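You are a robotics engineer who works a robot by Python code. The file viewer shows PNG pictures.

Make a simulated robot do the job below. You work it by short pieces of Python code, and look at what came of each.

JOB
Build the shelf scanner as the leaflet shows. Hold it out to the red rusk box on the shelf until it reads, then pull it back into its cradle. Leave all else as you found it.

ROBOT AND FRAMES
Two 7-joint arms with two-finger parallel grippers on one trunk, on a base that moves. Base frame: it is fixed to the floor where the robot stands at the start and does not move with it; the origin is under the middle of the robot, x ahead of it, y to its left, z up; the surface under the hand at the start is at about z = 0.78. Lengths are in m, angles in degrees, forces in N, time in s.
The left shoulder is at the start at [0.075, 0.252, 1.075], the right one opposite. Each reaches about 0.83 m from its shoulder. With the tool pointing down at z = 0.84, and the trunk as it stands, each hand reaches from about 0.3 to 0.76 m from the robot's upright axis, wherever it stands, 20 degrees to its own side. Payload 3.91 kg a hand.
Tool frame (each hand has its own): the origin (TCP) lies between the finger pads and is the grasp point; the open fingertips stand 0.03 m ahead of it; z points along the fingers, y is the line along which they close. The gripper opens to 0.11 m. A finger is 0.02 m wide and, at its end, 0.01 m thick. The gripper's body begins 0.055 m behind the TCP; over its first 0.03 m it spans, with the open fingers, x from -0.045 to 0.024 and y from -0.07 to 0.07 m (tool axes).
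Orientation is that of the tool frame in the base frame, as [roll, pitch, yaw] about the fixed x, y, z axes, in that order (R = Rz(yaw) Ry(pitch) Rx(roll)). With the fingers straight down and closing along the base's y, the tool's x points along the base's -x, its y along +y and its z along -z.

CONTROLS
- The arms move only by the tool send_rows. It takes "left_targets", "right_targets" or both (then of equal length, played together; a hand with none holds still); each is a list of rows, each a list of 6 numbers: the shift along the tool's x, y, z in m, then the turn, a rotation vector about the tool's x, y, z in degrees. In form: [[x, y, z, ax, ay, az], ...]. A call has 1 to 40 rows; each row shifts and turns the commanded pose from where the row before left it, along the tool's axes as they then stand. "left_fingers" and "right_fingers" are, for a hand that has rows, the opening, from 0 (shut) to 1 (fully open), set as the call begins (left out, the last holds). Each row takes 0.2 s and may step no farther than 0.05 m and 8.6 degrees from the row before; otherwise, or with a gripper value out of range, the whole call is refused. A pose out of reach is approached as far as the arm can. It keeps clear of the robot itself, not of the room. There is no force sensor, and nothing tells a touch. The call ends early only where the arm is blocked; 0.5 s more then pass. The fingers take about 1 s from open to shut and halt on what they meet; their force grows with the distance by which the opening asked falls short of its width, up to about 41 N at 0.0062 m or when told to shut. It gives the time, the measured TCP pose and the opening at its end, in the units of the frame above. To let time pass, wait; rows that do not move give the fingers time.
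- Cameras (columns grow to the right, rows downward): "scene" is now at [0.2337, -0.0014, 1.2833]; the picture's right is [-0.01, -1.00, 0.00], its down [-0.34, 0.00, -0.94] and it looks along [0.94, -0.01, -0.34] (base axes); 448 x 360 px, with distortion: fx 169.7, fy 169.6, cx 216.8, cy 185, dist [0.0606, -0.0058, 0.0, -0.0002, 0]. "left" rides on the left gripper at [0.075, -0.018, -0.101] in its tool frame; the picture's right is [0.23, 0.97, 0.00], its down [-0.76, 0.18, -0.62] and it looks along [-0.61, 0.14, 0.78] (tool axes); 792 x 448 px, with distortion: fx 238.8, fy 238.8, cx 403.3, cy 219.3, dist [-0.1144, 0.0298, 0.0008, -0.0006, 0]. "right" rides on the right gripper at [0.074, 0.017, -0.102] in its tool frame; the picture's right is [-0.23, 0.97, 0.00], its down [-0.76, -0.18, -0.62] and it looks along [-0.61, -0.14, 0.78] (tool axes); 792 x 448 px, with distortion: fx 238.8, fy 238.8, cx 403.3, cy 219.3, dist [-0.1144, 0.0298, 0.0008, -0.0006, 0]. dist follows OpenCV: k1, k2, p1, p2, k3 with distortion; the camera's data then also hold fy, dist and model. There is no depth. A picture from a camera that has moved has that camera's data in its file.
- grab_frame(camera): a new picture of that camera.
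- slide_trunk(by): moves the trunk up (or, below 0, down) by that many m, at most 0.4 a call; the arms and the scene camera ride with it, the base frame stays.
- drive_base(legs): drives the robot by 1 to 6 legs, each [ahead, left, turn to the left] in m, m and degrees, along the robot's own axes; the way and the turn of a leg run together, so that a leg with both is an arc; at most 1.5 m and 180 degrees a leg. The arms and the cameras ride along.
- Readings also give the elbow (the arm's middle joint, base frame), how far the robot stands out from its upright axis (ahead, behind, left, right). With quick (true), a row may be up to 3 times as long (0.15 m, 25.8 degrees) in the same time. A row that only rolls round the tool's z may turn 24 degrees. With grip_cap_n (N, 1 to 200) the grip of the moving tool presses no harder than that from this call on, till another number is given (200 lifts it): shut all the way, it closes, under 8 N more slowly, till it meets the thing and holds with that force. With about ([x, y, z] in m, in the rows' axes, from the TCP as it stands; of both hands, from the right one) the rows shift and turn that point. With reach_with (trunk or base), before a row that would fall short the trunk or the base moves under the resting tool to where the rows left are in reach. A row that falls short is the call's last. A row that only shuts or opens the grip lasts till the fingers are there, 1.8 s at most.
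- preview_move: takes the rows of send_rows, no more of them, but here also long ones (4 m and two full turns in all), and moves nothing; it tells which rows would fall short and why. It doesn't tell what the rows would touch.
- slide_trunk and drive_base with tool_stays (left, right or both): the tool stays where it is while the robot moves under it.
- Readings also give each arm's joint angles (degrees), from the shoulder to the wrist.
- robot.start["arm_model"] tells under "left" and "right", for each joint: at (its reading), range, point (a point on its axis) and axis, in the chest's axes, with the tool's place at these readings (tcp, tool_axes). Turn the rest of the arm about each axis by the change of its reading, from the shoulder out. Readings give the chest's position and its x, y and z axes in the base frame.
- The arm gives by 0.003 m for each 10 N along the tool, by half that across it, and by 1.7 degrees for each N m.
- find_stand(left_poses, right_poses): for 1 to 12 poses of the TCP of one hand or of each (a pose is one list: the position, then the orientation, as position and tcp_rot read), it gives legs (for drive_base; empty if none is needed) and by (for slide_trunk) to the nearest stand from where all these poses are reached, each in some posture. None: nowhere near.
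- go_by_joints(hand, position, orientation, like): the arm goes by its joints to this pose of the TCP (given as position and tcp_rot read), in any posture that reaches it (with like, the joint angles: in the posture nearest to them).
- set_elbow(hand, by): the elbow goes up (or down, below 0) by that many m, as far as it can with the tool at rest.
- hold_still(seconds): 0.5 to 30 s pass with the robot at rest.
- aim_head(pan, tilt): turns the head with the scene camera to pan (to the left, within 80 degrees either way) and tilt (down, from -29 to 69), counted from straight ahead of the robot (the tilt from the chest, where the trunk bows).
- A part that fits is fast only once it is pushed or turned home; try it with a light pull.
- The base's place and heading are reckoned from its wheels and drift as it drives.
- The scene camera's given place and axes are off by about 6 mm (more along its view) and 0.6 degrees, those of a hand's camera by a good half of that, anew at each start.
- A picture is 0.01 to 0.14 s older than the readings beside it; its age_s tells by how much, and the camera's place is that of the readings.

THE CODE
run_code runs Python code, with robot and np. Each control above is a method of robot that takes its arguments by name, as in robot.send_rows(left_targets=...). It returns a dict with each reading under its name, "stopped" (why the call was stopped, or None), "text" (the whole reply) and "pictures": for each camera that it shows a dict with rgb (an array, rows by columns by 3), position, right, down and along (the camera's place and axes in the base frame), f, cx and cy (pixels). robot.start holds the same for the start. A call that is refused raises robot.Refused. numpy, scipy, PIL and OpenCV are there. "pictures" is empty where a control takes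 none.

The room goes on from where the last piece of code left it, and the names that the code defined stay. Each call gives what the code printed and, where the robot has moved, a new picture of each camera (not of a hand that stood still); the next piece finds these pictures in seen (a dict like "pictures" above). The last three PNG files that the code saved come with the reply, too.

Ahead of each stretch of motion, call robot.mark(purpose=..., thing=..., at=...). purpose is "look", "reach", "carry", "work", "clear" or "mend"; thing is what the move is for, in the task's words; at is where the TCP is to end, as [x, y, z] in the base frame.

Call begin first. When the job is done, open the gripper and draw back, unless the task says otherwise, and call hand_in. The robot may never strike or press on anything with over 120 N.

Request:
begin()

```text
The code runs in /workdir/runs/start0.
clock: 0.0
left_position: [0.3611, 0.059, 1.261]
left_tcp_rot: [180.0, 0.0, 180.0]
left_grip_width: 0.11
left_joint angles: [164.1, 17.5, -75.7, 85.7, 133.0, -115.2, 83.8]
left_elbow: [0.3087, 0.3241, 1.3048]
right_position: [0.3371, -0.2692, 1.2065]
right_tcp_rot: [180.0, 0.0, -180.0]
right_grip_width: 0.1099
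right_joint angles: [28.5, 136.4, 41.5, 110.4, 146.2, -98.0, 44.2]
right_elbow: [0.1132, -0.4648, 1.3263]
trunk travel left (down, up): [-0.339, 0.176]
robot x, y, heading: [0.0032, 0.0012, -0.2]
stands out: [0.41, 0.309, 0.396, 0.548]
chest position: [0.0574, 0.0003, 1.0856]
chest axes: [[0.8531, 0.0, -0.5217], [0.0, 1.0, 0.0], [0.5217, 0.0, 0.8531]]
head pan, tilt: [-0.8, 20.1]
at 0 s; pictures: scene, right, left
```

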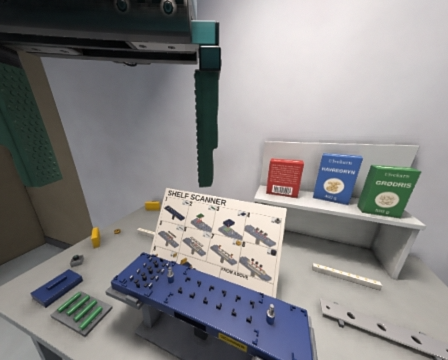

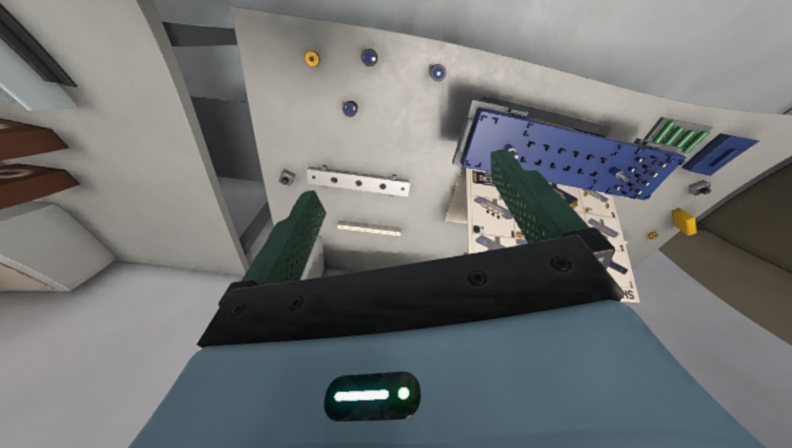

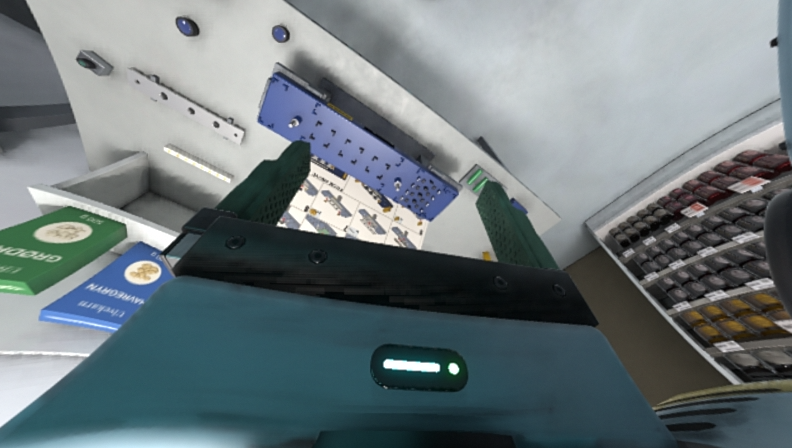

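```python
import cv2, os, json
from PIL import Image
print(robot.start.keys())
for k,v in robot.start['pictures'].items():
    print(k,{a:(b if a!='rgb' else b.shape) for a,b in v.items()})
def save(img,name,s=1,box=None):
    if isinstance(img,dict): img=img['rgb']
    if box is not None:
        img=img[box[1]:box[3],box[0]:box[2]]
    im=cv2.resize(img,None,fx=s,fy=s,interpolation=cv2.INTER_CUBIC)
    Image.fromarray(im).save(name)
P=robot.start['pictures']
save(P['scene'],'a.png',3)
save(P['scene'],'b.png',8,(140,175,300,305))
print(robot.start['arm_model'])
```

```text
dict_keys(['stopped', 'text', 'clock', 'left_position', 'left_tcp_rot', 'left_grip_width', 'left_joint angles', 'left_elbow', 'right_position', 'right_tcp_rot', 'right_grip_width', 'right_joint angles', 'right_elbow', 'trunk travel left (down, up)', 'robot x, y, heading', 'stands out', 'chest position', 'chest axes', 'head pan, tilt', 'pictures', 'arm_model'])
scene {'position': array([ 0.2337, -0.0014,  1.2833]), 'right': array([-0.014 , -0.9999,  0.    ]), 'down': array([-0.3429,  0.0048, -0.9394]), 'along': array([ 0.9393, -0.0132, -0.3429]), 'f': 169.7, 'cx': 216.8, 'cy': 185.0, 'fy': 169.6, 'dist': array([ 0.0606, -0.0058,  0.    , -0.0002,  0.    ]), 'model': 'radial', 'age_s': 0.027, 'rgb': (360, 448, 3)}
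right {'position': array([ 0.2644, -0.2526,  1.3077]), 'right': array([2.259e-01, 9.742e-01, 5.000e-04]), 'down': array([ 0.7612, -0.1767,  0.6241]), 'along': array([ 0.608 , -0.1406, -0.7814]), 'f': 238.8, 'cx': 403.3, 'cy': 219.3, 'fy': 238.8, 'dist': array([-0.1144,  0.0298,  0.0008, -0.0006,  0.    ]), 'model': 'radial', 'age_s': 0.024, 'rgb': (448, 792, 3)}
left {'position': array([0.2856, 0.0422, 1.3617]), 'right': array([-0.2276,  0.9737,  0.0011]), 'down': array([0.7621, 0.1774, 0.6225]), 'along': array([ 0.606 ,  0.1426, -0.7825]), 'f': 238.8, 'cx': 403.3, 'cy': 219.3, 'fy': 238.8, 'dist': array([-0.1144,  0.0298,  0.0008, -0.0006,  0.    ]), 'model': 'radial', 'age_s': 0.045, 'rgb': (448, 792, 3)}
{'left': {'at': [164.12, 17.46, -75.73, 85.72, 132.98, -115.17, 83.77], 'range': [[-66.0, 170.0], [-23.0, 147.0], [-147.0, 147.0], [2.0, 144.0], [-164.0, 164.0], [-115.0, 115.0], [-172.0, 172.0]], 'point': [[0.02, 0.182, 0.0], [0.02, 0.252, 0.0], [0.0461, 0.282, 0.0916], [0.1022, 0.3241, 0.3158], [0.0968, 0.2467, 0.3832], [0.0681, 0.0588, 0.4698], [0.0967, 0.0588, 0.4229]], 'axis': [[0.0, -1.0, 0.0], [-0.9618, 0.0, 0.2737], [-0.2611, -0.3, -0.9175], [0.9524, -0.2351, -0.1941], [0.1376, 0.8995, -0.4147], [-0.8484, -0.1091, -0.5181], [-0.5212, 0.0004, 0.8534]], 'slides': [False, False, False, False, False, False, False], 'tcp': [0.1671, 0.0588, 0.3077], 'tool_axes': [[-0.8534, -0.0005, -0.5212], [-0.0002, 1.0, -0.0006], [0.5212, -0.0004, -0.8534]]}, 'right': {'at': [28.47, 136.37, 41.54, 110.44, 146.22, -97.98, 44.22], 'range': [[-66.0, 170.0], [-23.0, 147.0], [-147.0, 147.0], [2.0, 144.0], [-164.0, 164.0], [-115.0, 115.0], [-172.0, 172.0]], 'point': [[0.02, -0.182, 0.0], [0.02, -0.252, 0.0], [-0.0144, -0.3209, 0.0635], [-0.0816, -0.4672, 0.2345], [-0.0344, -0.4137, 0.3084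], [0.0769, -0.2694, 0.4106], [0.1056, -0.2694, 0.3637]], 'axis': [[0.0, -1.0, 0.0], [-0.8791, 0.0, -0.4767], [-0.3451, -0.6899, 0.6363], [-0.8291, 0.5418, 0.1379], [0.5327, 0.6907, 0.489], [0.5948, -0.7166, 0.3642], [0.5222, -0.0001, -0.8529]], 'slides': [False, False, False, False, False, False, False], 'tcp': [0.1761, -0.2694, 0.2485], 'tool_axes': [[-0.8529, -0.0001, -0.5222], [-0.0001, 1.0, -0.0001], [0.5222, -0.0001, -0.8529]]}}
at 0 s; pictures: a.png, b.png
```

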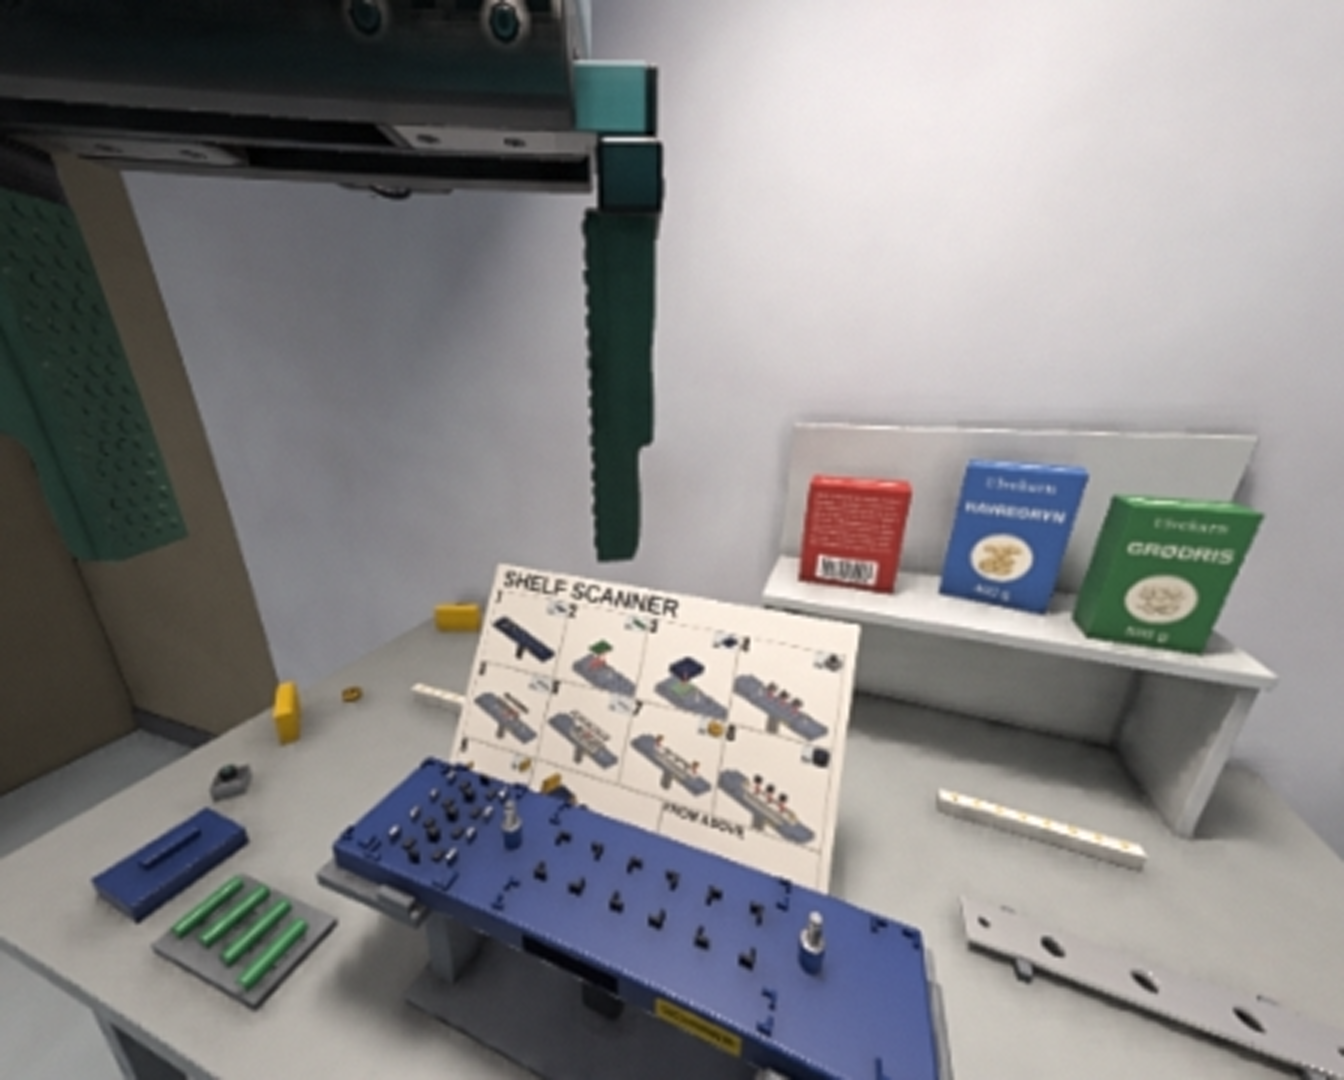

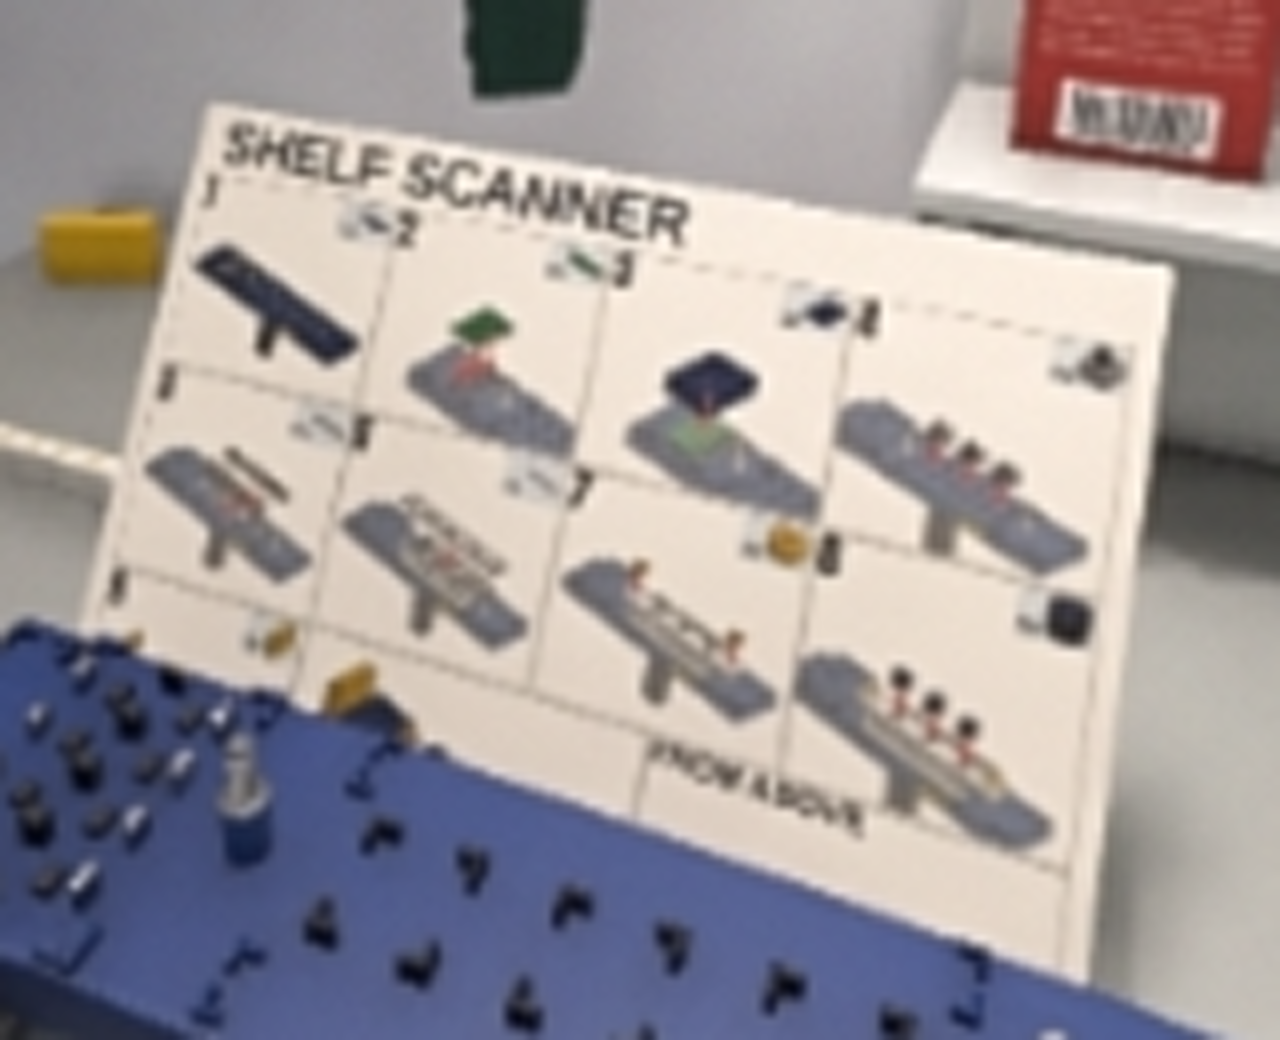

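```python
save(P['right']['rgb'][::-1,::-1],'a.png',2.5,(40,120,580,448))
save(P['left']['rgb'][::-1,::-1],'b.png',2.5,(200,110,792,448))
```

```text
at 0 s; pictures: a.png, b.png
```

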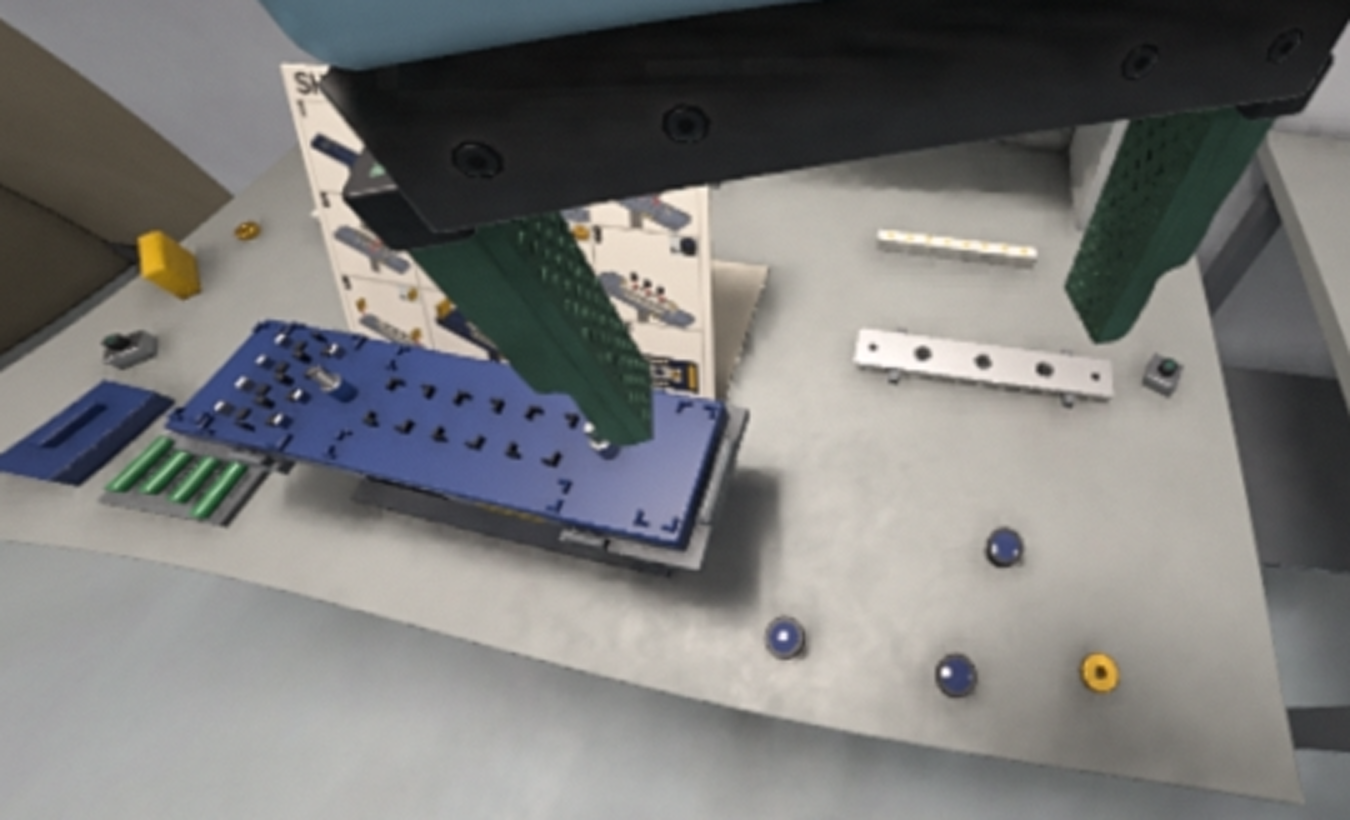

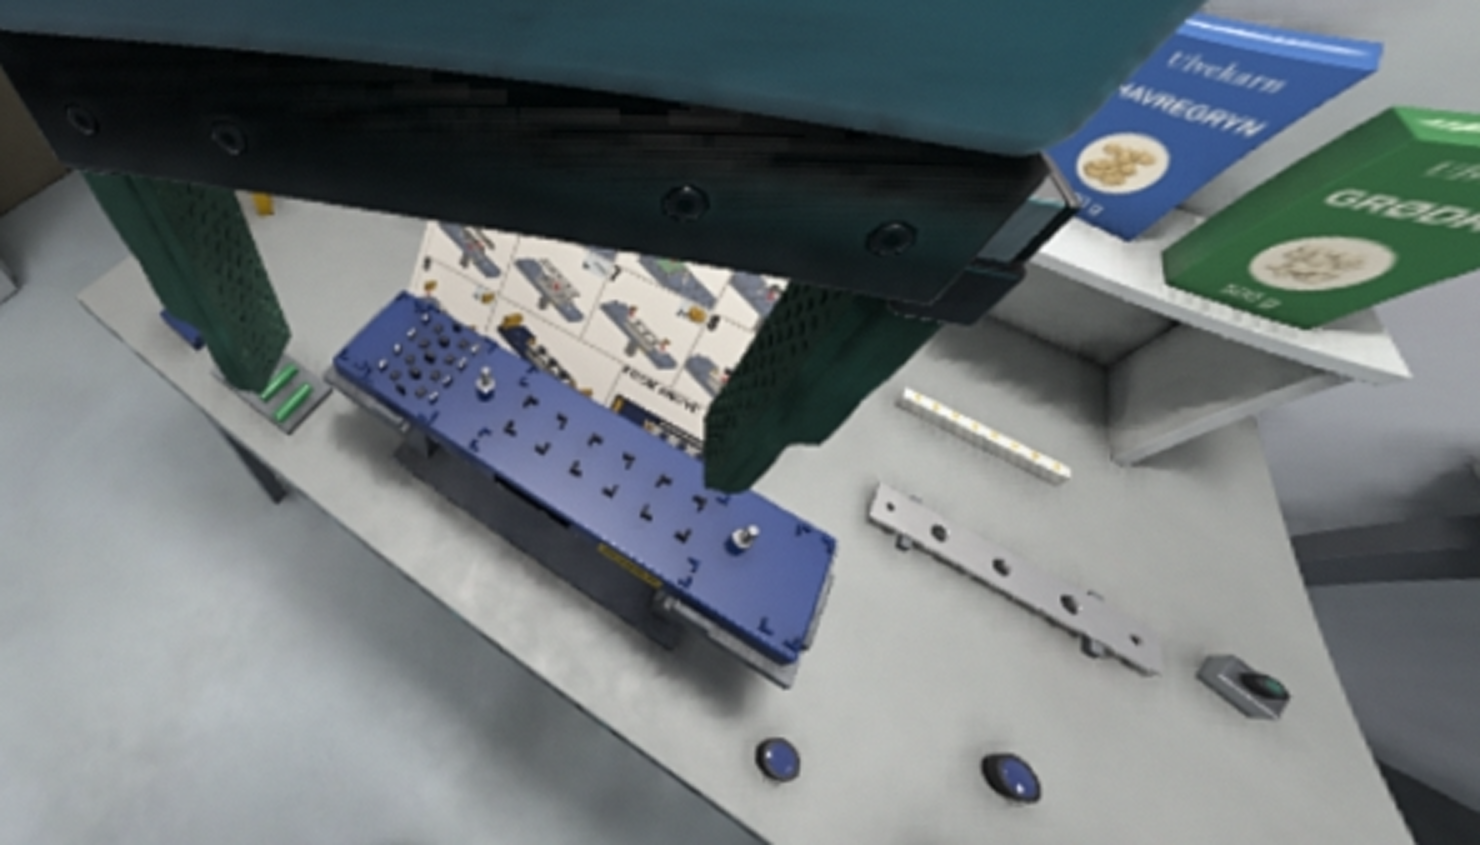

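```python
from scipy.spatial.transform import Rotation as Rot
from scipy.optimize import least_squares
np.set_printoptions(precision=4,suppress=True,linewidth=150)
def Kof(c): return np.array([[c['f'],0,c['cx']],[0,c.get('fy',c['f']),c['cy']],[0,0,1.]])
def Rof(c):
    R=np.stack([c['right'],c['down'],c['along']],1)
    u,s,vt=np.linalg.svd(R); return u@vt
def undist(c,uv):
    uv=np.atleast_2d(np.array(uv,float))
    k1,k2,p1,p2,k3=c['dist']
    xd=(uv[:,0]-c['cx'])/c['f']; yd=(uv[:,1]-c['cy'])/c.get('fy',c['f'])
    x=xd.copy();y=yd.copy()
    for i in range(60):
        r2=x*x+y*y; rad=1+k1*r2+k2*r2*r2+k3*r2**3
        dx=2*p1*x*y+p2*(r2+2*x*x); dy=p1*(r2+2*y*y)+2*p2*x*y
        x=0.5*x+0.5*(xd-dx)/rad; y=0.5*y+0.5*(yd-dy)/rad
    return np.stack([x,y,np.ones_like(x)],1)
def ray(c,uv):
    d=undist(c,uv)@Rof(c).T
    d/=np.linalg.norm(d,axis=1,keepdims=True)
    return d[0] if np.ndim(uv)==1 else d
def proj(c,X):
    X=np.array(X,float); sh=X.shape[:-1]
    q=(X.reshape(-1,3)-c['position'])@Rof(c)
    z=np.where(q[:,2]>1e-4,q[:,2],np.nan)
    x=q[:,0]/z;y=q[:,1]/z
    k1,k2,p1,p2,k3=c['dist']
    r2=x*x+y*y; rad=1+k1*r2+k2*r2*r2+k3*r2**3
    rad=np.where(r2>6.5,np.nan,rad)
    xd=x*rad+2*p1*x*y+p2*(r2+2*x*x); yd=y*rad+p1*(r2+2*y*y)+2*p2*x*y
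    return np.stack([xd*c['f']+c['cx'],yd*c.get('fy',c['f'])+c['cy']],1).reshape(sh+(2,))
def onz(c,uv,z):
    d=ray(c,uv); p=c['position']
    if d.ndim==1: return p+d*(z-p[2])/d[2]
    return p+d*((z-p[2])/d[:,2])[:,None]
def tri(*obs):
    A=np.zeros((3,3));b=np.zeros(3)
    for c,uv in obs:
        d=ray(c,uv);M=np.eye(3)-np.outer(d,d);A+=M;b+=M@c['position']
    X=np.linalg.solve(A,b)
    return X,[round(float(np.linalg.norm(proj(c,X)-uv)),1) for c,uv in obs]
def plane_view(c,O,ex,ey,w,h,res):
    # image cols along ex, rows along ey, O top-left
    u,v=np.meshgrid(np.arange(int(w/res))*res,np.arange(int(h/res))*res)
    X=np.array(O)+u[...,None]*np.array(ex)+v[...,None]*np.array(ey)
    m=np.nan_to_num(proj(c,X),nan=-10).astype(np.float32)
    return cv2.remap(c['rgb'],m[...,0],m[...,1],cv2.INTER_CUBIC)
def top(c,z,x0,x1,y0,y1,res=0.001,grid=0.05):
    im=plane_view(c,[x1,y1,z],[0,-1,0],[-1,0,0],y1-y0,x1-x0,res).copy()
    if grid:
        for x in np.arange(np.ceil(x0/grid)*grid,x1,grid):
            r=int(round((x1-x)/res)); cv2.line(im,(0,r),(12,r),(255,0,0),1); cv2.putText(im,'%.2f'%x,(14,r+4),0,0.4,(255,0,0),1)
            for y in np.arange(np.ceil(y0/grid)*grid,y1,grid):
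                cv2.drawMarker(im,(int(round((y1-y)/res)),r),(255,0,0),cv2.MARKER_CROSS,5,1)
        for y in np.arange(np.ceil(y0/grid)*grid,y1,grid):
            q=int(round((y1-y)/res)); cv2.line(im,(q,0),(q,12),(255,0,0),1); cv2.putText(im,'%.2f'%y,(q-15,24),0,0.4,(255,0,0),1)
    return im
S,Rr,L=P['scene'],P['right'],P['left']
def rr(u,v): return (791-(40+(u+.5)/2.5-.5),447-(120+(v+.5)/2.5-.5))
def ll(u,v): return (791-(200+(u+.5)/2.5-.5),447-(110+(v+.5)/2.5-.5))
def ss(u,v): return ((u+.5)/3-.5,(v+.5)/3-.5)
print('stud R',tri((S,ss(815,917)),(L,ll(753,530))))
print('stud L',tri((S,ss(511,803)),(L,ll(485,370)),(Rr,rr(313,370))))
print('base far L',tri((S,ss(430,758)),(L,ll(405,292)),(Rr,rr(262,321))))
print('base near L',tri((S,ss(333,843)),(L,ll(332,360)),(Rr,rr(168,418))))
print('base far R',tri((S,ss(921,928)),(L,ll(836,540)),(Rr,rr(725,403))))
print('base near R',tri((L,ll(797,655)),(Rr,rr(685,540))))
print('leaf TL',tri((S,ss(499,564)),(Rr,rr(282,64))))
print('strip L',tri((S,ss(940,793)),(L,ll(903,392)),(Rr,rr(880,233))))
print('strip R',tri((S,ss(1143,853)),(L,ll(1068,470)),(Rr,rr(1036,252))))
print('plate hole L',tri((S,ss(985,921)),(L,ll(890,506)),(Rr,rr(873,347))))
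print('plate hole R',tri((L,ll(1136,638)),(Rr,rr(1095,376))))
print('lens1',tri((L,ll(779,759)),(Rr,rr(785,636))))
print('lens2',tri((L,ll(1015,778)),(Rr,rr(1005,546))))
print('sensor R',tri((L,ll(1270,686)),(Rr,rr(1168,365))))
print('sensor L',tri((S,ss(229,771)),(Rr,rr(113,342))))
print('nut L',tri((S,ss(351,692)),(Rr,rr(247,229))))
print('tray near',tri((S,ss(251,1005)),(L,ll(291,431)),(Rr,rr(227,524))))
print('green box BR',tri((S,ss(1203,651)),(L,ll(1318,327))))
Image.fromarray(top(Rr,0.78,0.0,0.9,-0.7,0.7)).save('a.png')
Image.fromarray(top(S,0.78,0.0,0.9,-0.7,0.7)).save('b.png')
```

```text
stud R (array([ 0.4135, -0.0861,  1.031 ]), [1.8, 2.0])
stud L (array([0.528 , 0.09  , 0.9718]), [5.8, 4.4, 4.3])
base far L (array([0.6102, 0.1831, 0.942 ]), [5.2, 3.9, 4.6])
base near L (array([0.532 , 0.2238, 0.9358]), [6.1, 5.0, 7.2])
base far R (array([ 0.4688, -0.191 ,  0.9264]), [8.4, 5.3, 2.4])
base near R (array([ 0.3785, -0.1607,  0.9217]), [1.3, 1.4])
leaf TL (array([0.8468, 0.1838, 1.0411]), [2.1, 4.3])
strip L (array([ 0.7099, -0.3619,  0.7984]), [5.0, 4.2, 2.0])
strip R (array([ 0.6453, -0.5305,  0.7944]), [5.0, 3.5, 1.3])
plate hole L (array([ 0.5667, -0.3213,  0.796 ]), [6.5, 4.1, 1.7])
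plate hole R (array([ 0.4788, -0.5263,  0.7974]), [1.8, 1.6])
lens1 (array([ 0.3265, -0.2006,  0.7941]), [2.4, 2.4])
lens2 (array([ 0.3513, -0.3866,  0.7938]), [2.8, 2.4])
sensor R (array([ 0.4642, -0.593 ,  0.8128]), [2.6, 2.1])
sensor L (array([0.7642, 0.5129, 0.7975]), [2.9, 4.5])
nut L (array([0.9571, 0.4753, 0.7738]), [2.4, 3.8])
tray near (array([0.5128, 0.2954, 0.7942]), [7.8, 3.8, 5.9])
green box BR (array([ 0.6301, -0.4801,  1.0516]), [1.8, 4.1])
at 0 s; pictures: a.png, b.png
```

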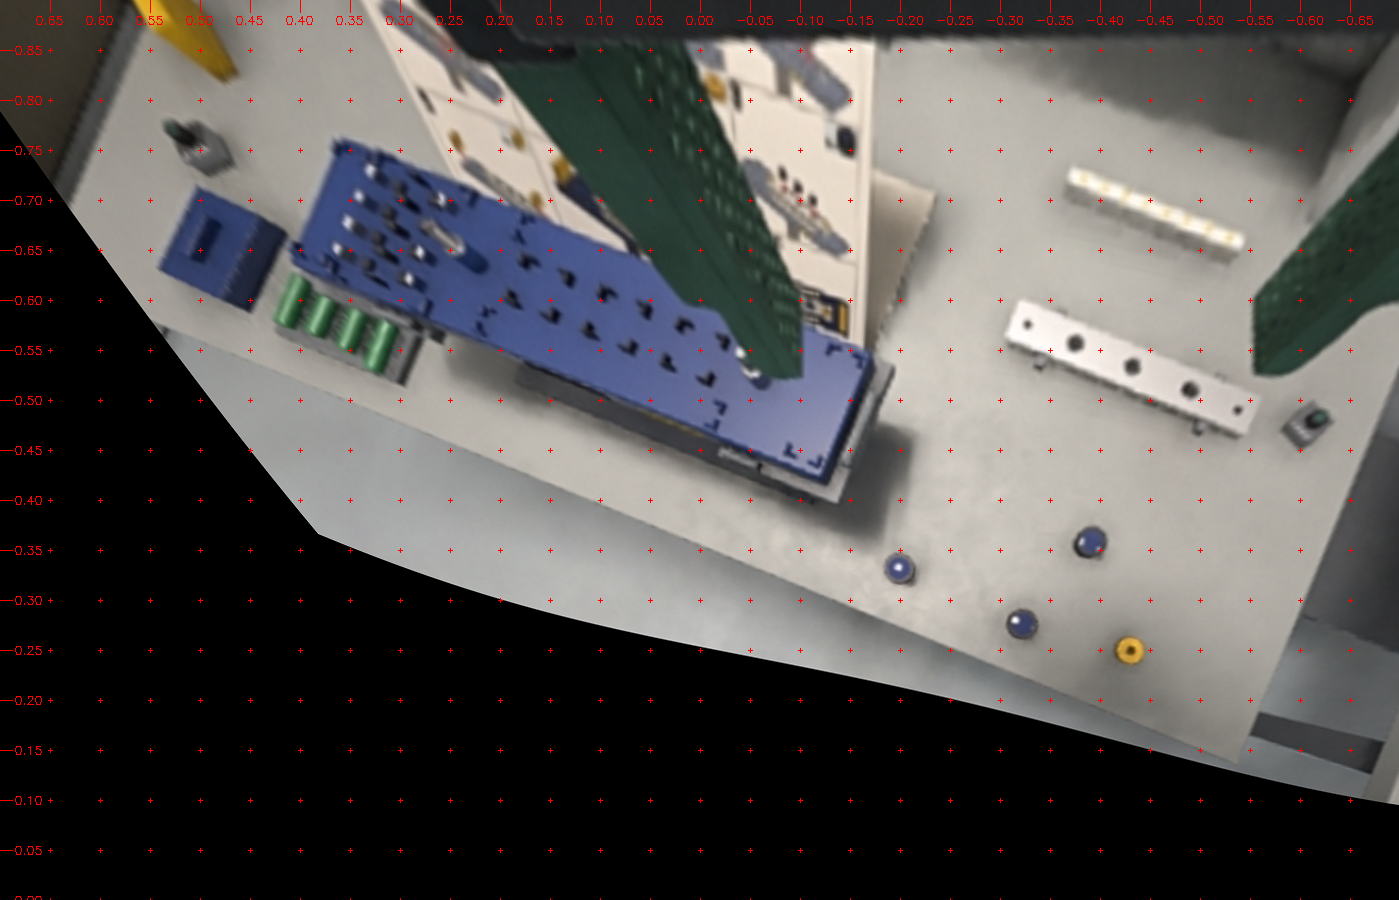

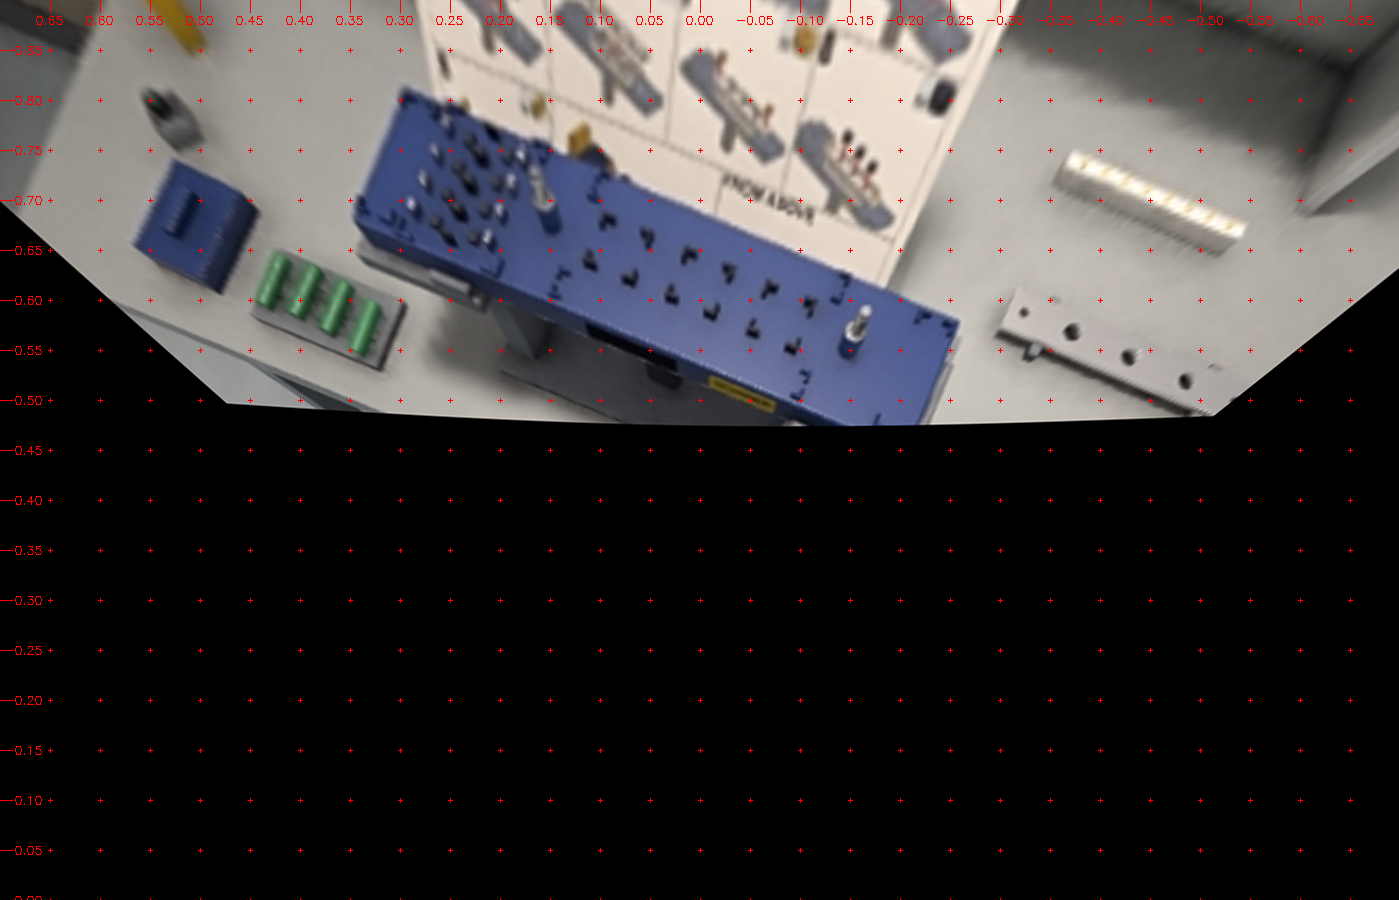

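```python
import time
th=np.radians(-22.1)
U=np.array([np.cos(th),np.sin(th),0]);V=np.array([-np.sin(th),np.cos(th),0]);Z=np.array([0,0,1.])
C0=np.array([0.49,0.025,0])
def T2B(u,v,z): return C0+u*U+v*V+z*Z
def B2T(p): 
    p=np.array(p)-C0; return np.array([p@U,p@V,p[2]])
for n,c,uv in [('tray',Rr,rr(180,480)),('cover',Rr,rr(90,445)),('sensL',Rr,rr(130,355)),('bump1',Rr,rr(178,293)),('nutL',Rr,rr(247,231)),('bump2',S,ss(457,630)),('stripL',S,ss(415,697)),('edge',Rr,rr(1303,802)),('edge',Rr,rr(0,541)),('sensR',Rr,rr(1163,378)),('nutR',Rr,rr(1100,674)),('tablefarL',S,ss(440,618))]:
    p=onz(c,uv,0.78);print(n,p,B2T(p))
def pose(p,yaw=-22.1): return [float(x) for x in p]+[180.,0.,180.+yaw]
print(robot.find_stand(left_poses=[pose(T2B(0,0,0.97)),pose(T2B(-0.05,0.35,0.81)),pose(T2B(0.05,0.56,0.81))],right_poses=[pose(T2B(0,0,0.97)),pose(T2B(0.19,-0.57,0.81))]))
print([m for m in dir(robot) if not m.startswith('_')])
```

```text
tray [0.5718 0.3621 0.78  ] [-0.051   0.3431  0.78  ]
cover [0.6319 0.4675 0.78  ] [-0.035   0.4634  0.78  ]
sensL [0.7432 0.4945 0.78  ] [0.0579 0.5303 0.78  ]
bump1 [0.8309 0.4894 0.78  ] [0.1412 0.5586 0.78  ]
nutL [0.9274 0.4493 0.78  ] [0.2456 0.5577 0.78  ]
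bump2 [1.1759 0.3833 0.78  ] [0.5007 0.5901 0.78  ]
stripL [0.9499 0.3723 0.78  ] [0.2954 0.4948 0.78  ]
edge [ 0.1378 -0.5359  0.78  ] [-0.1153 -0.6522  0.78  ]
edge [0.5485 0.4752 0.78  ] [-0.1151  0.4391  0.78  ]
sensR [ 0.4709 -0.6054  0.78  ] [ 0.2195 -0.5913  0.78  ]
nutR [ 0.2486 -0.4295  0.78  ] [-0.0526 -0.5119  0.78  ]
tablefarL [1.2309 0.4378 0.78  ] [0.5311 0.6612 0.78  ]
{'stopped': None, 'text': 'legs: [[0.15, 0.075, 0.0], [0.0, 0.0, -15.0]]\nby: 0.0', 'legs': [[0.15, 0.075, 0.0], [0.0, 0.0, -15.0]], 'by': 0.0, 'pictures': {}}
['Refused', 'start']
at 0 s; pictures: scene
```

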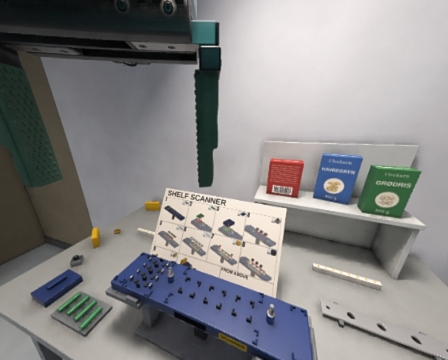

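```python
import pickle
FR=[]   # all frames
STAND=0
last=robot.start
def keep(c,cam,tag):
    c=dict(c); c['cam']=cam; c['stand']=STAND; c['tag']=tag; c['id']=len(FR); FR.append(c); return c
for k in P: keep(P[k],k,'start')
def upd(r):
    global last
    if 'left_position' in r: last=r
    if r.get('stopped'): print('STOPPED:',r['stopped'])
    return r
def grab(cam,tag=''):
    r=robot.grab_frame(camera=cam); upd(r)
    return keep(r['pictures'][cam],cam,tag)
def leg_to(xy,head):
    x,y,h=last['robot x, y, heading']; h=np.radians(h)
    d=np.array(xy[:2])-[x,y]
    d=np.array([[np.cos(h),np.sin(h)],[-np.sin(h),np.cos(h)]])@d
    t=np.radians(head)-h
    if abs(t)>1e-4:
        M=np.array([[np.sin(t),-(1-np.cos(t))],[1-np.cos(t),np.sin(t)]])/t
        d=np.linalg.solve(M,d)
    return [float(d[0]),float(d[1]),float(np.degrees(t))]
leg=leg_to(T2B(-0.44,0.0,0),-22.1);print(leg)
robot.mark(purpose='reach',thing='stand in front of the shelf scanner',at=[float(x) for x in T2B(-0.08,0.06,1.26)])
r=upd(robot.drive_base(legs=[leg])); STAND=1
robot.mark(purpose='look',thing='parts on the table',at=r['left_position'] if isinstance(r['left_position'],list) else list(r['left_position']))
r=upd(robot.aim_head(pan=0,tilt=42))
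print(r['text'])
s1=grab('scene','stand1');l1=grab('left','stand1');r1=grab('right','stand1')
save(s1,'a.png',3)
```

```text
[0.04127060975274144, 0.20229549611303146, -21.900000000000002]
clock: 3.6
left_position: [0.4352, 0.1137, 1.2622]
left_tcp_rot: [-180.0, 0.0, 158.3]
left_grip_width: 0.11
left_joint angles: [164.1, 17.5, -75.7, 85.7, 133.0, -115.2, 83.8]
left_elbow: [0.4866, 0.381, 1.3023]
right_position: [0.293, -0.1829, 1.2055]
right_tcp_rot: [-180.0, 0.0, 158.3]
right_grip_width: 0.1099
right_joint angles: [28.5, 136.4, 41.5, 110.4, 146.2, -98.0, 44.2]
right_elbow: [0.0083, -0.2841, 1.3286]
trunk travel left (down, up): [-0.339, 0.176]
robot x, y, heading: [0.0796, 0.1923, -21.8]
stands out: [0.41, 0.309, 0.396, 0.548]
chest position: [0.1321, 0.1719, 1.0865]
chest axes: [[0.7929, -0.315, -0.5217], [0.3692, 0.9293, 0.0], [0.4848, -0.1926, 0.8531]]
head pan, tilt: [-0.8, 20.1]
cut short: leg 1
at 4 s; pictures: scene, right, left, a.png
```

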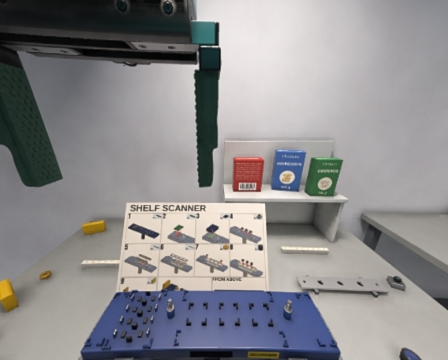

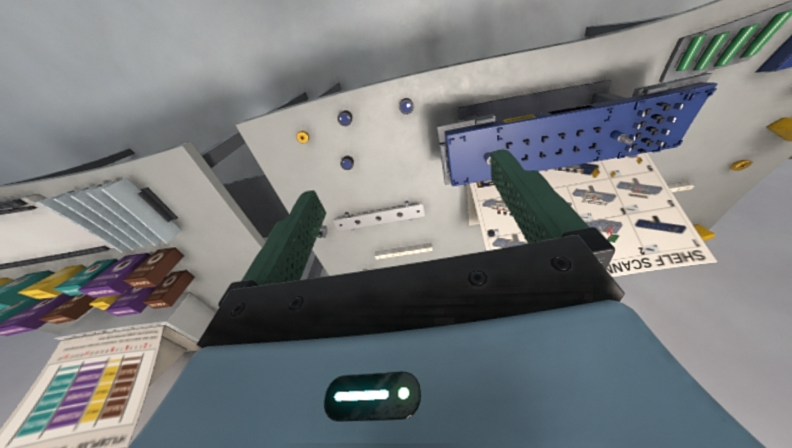

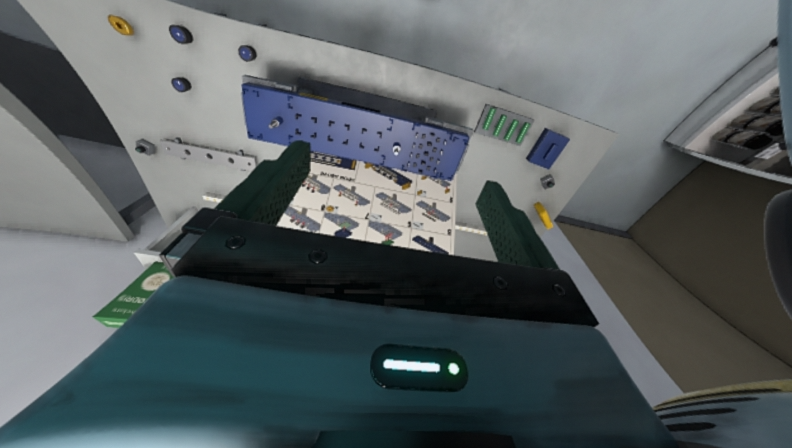

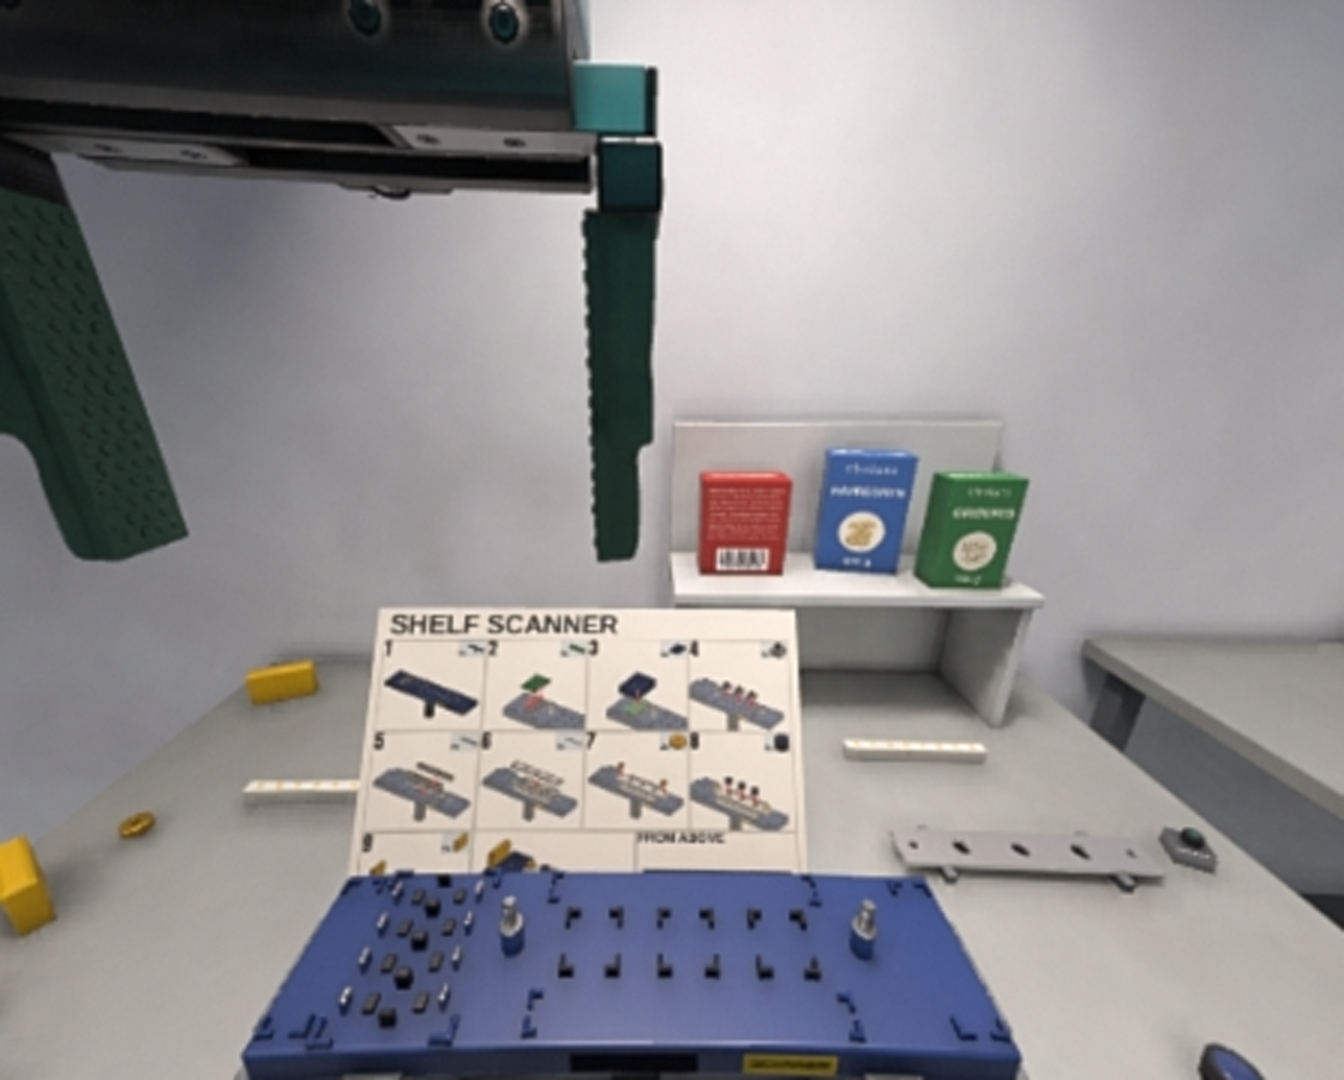

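```python
print({k:v for k,v in r.items() if k not in('text','pictures')})
print(tri((S,ss(499,564)),(Rr,rr(282,64)),(s1,ss(380,609)),(r1,(717,262))))
print(tri((Rr,rr(282,64)),(r1,(717,262))))
print(B2T(tri((S,ss(860,625)),(s1,ss(795,611)))[0]),B2T(tri((S,ss(499,564)),(s1,ss(380,609)))[0]))
def rot180(c): return c['rgb'][::-1,::-1]
save(rot180(l1),'a.png',3,(190,170,690,448))
save(rot180(r1),'b.png',3,(0,160,520,448))
```

```text
{'stopped': None, 'clock': 3.6, 'left_position': [0.4352, 0.1137, 1.2622], 'left_tcp_rot': [-180.0, 0.0, 158.3], 'left_grip_width': 0.11, 'left_joint angles': [164.1, 17.5, -75.7, 85.7, 133.0, -115.2, 83.8], 'left_elbow': [0.4866, 0.381, 1.3023], 'right_position': [0.293, -0.1829, 1.2055], 'right_tcp_rot': [-180.0, 0.0, 158.3], 'right_grip_width': 0.1099, 'right_joint angles': [28.5, 136.4, 41.5, 110.4, 146.2, -98.0, 44.2], 'right_elbow': [0.0083, -0.2841, 1.3286], 'trunk travel left (down, up)': [-0.339, 0.176], 'robot x, y, heading': [0.0796, 0.1923, -21.8], 'stands out': [0.41, 0.309, 0.396, 0.548], 'chest position': [0.1321, 0.1719, 1.0865], 'chest axes': [[0.7929, -0.315, -0.5217], [0.3692, 0.9293, 0.0], [0.4848, -0.1926, 0.8531]], 'head pan, tilt': [-0.8, 20.1], 'cut short': 'leg 1'}
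(array([0.8426, 0.1796, 1.0427]), [2.4, 4.0, 2.5, 7.7])
(array([0.8297, 0.1712, 1.0403]), [0.1, 0.1])
[ 0.2533 -0.1471  1.0537] [0.2457 0.2619 1.0617]
at 4 s; pictures: a.png, b.png
```

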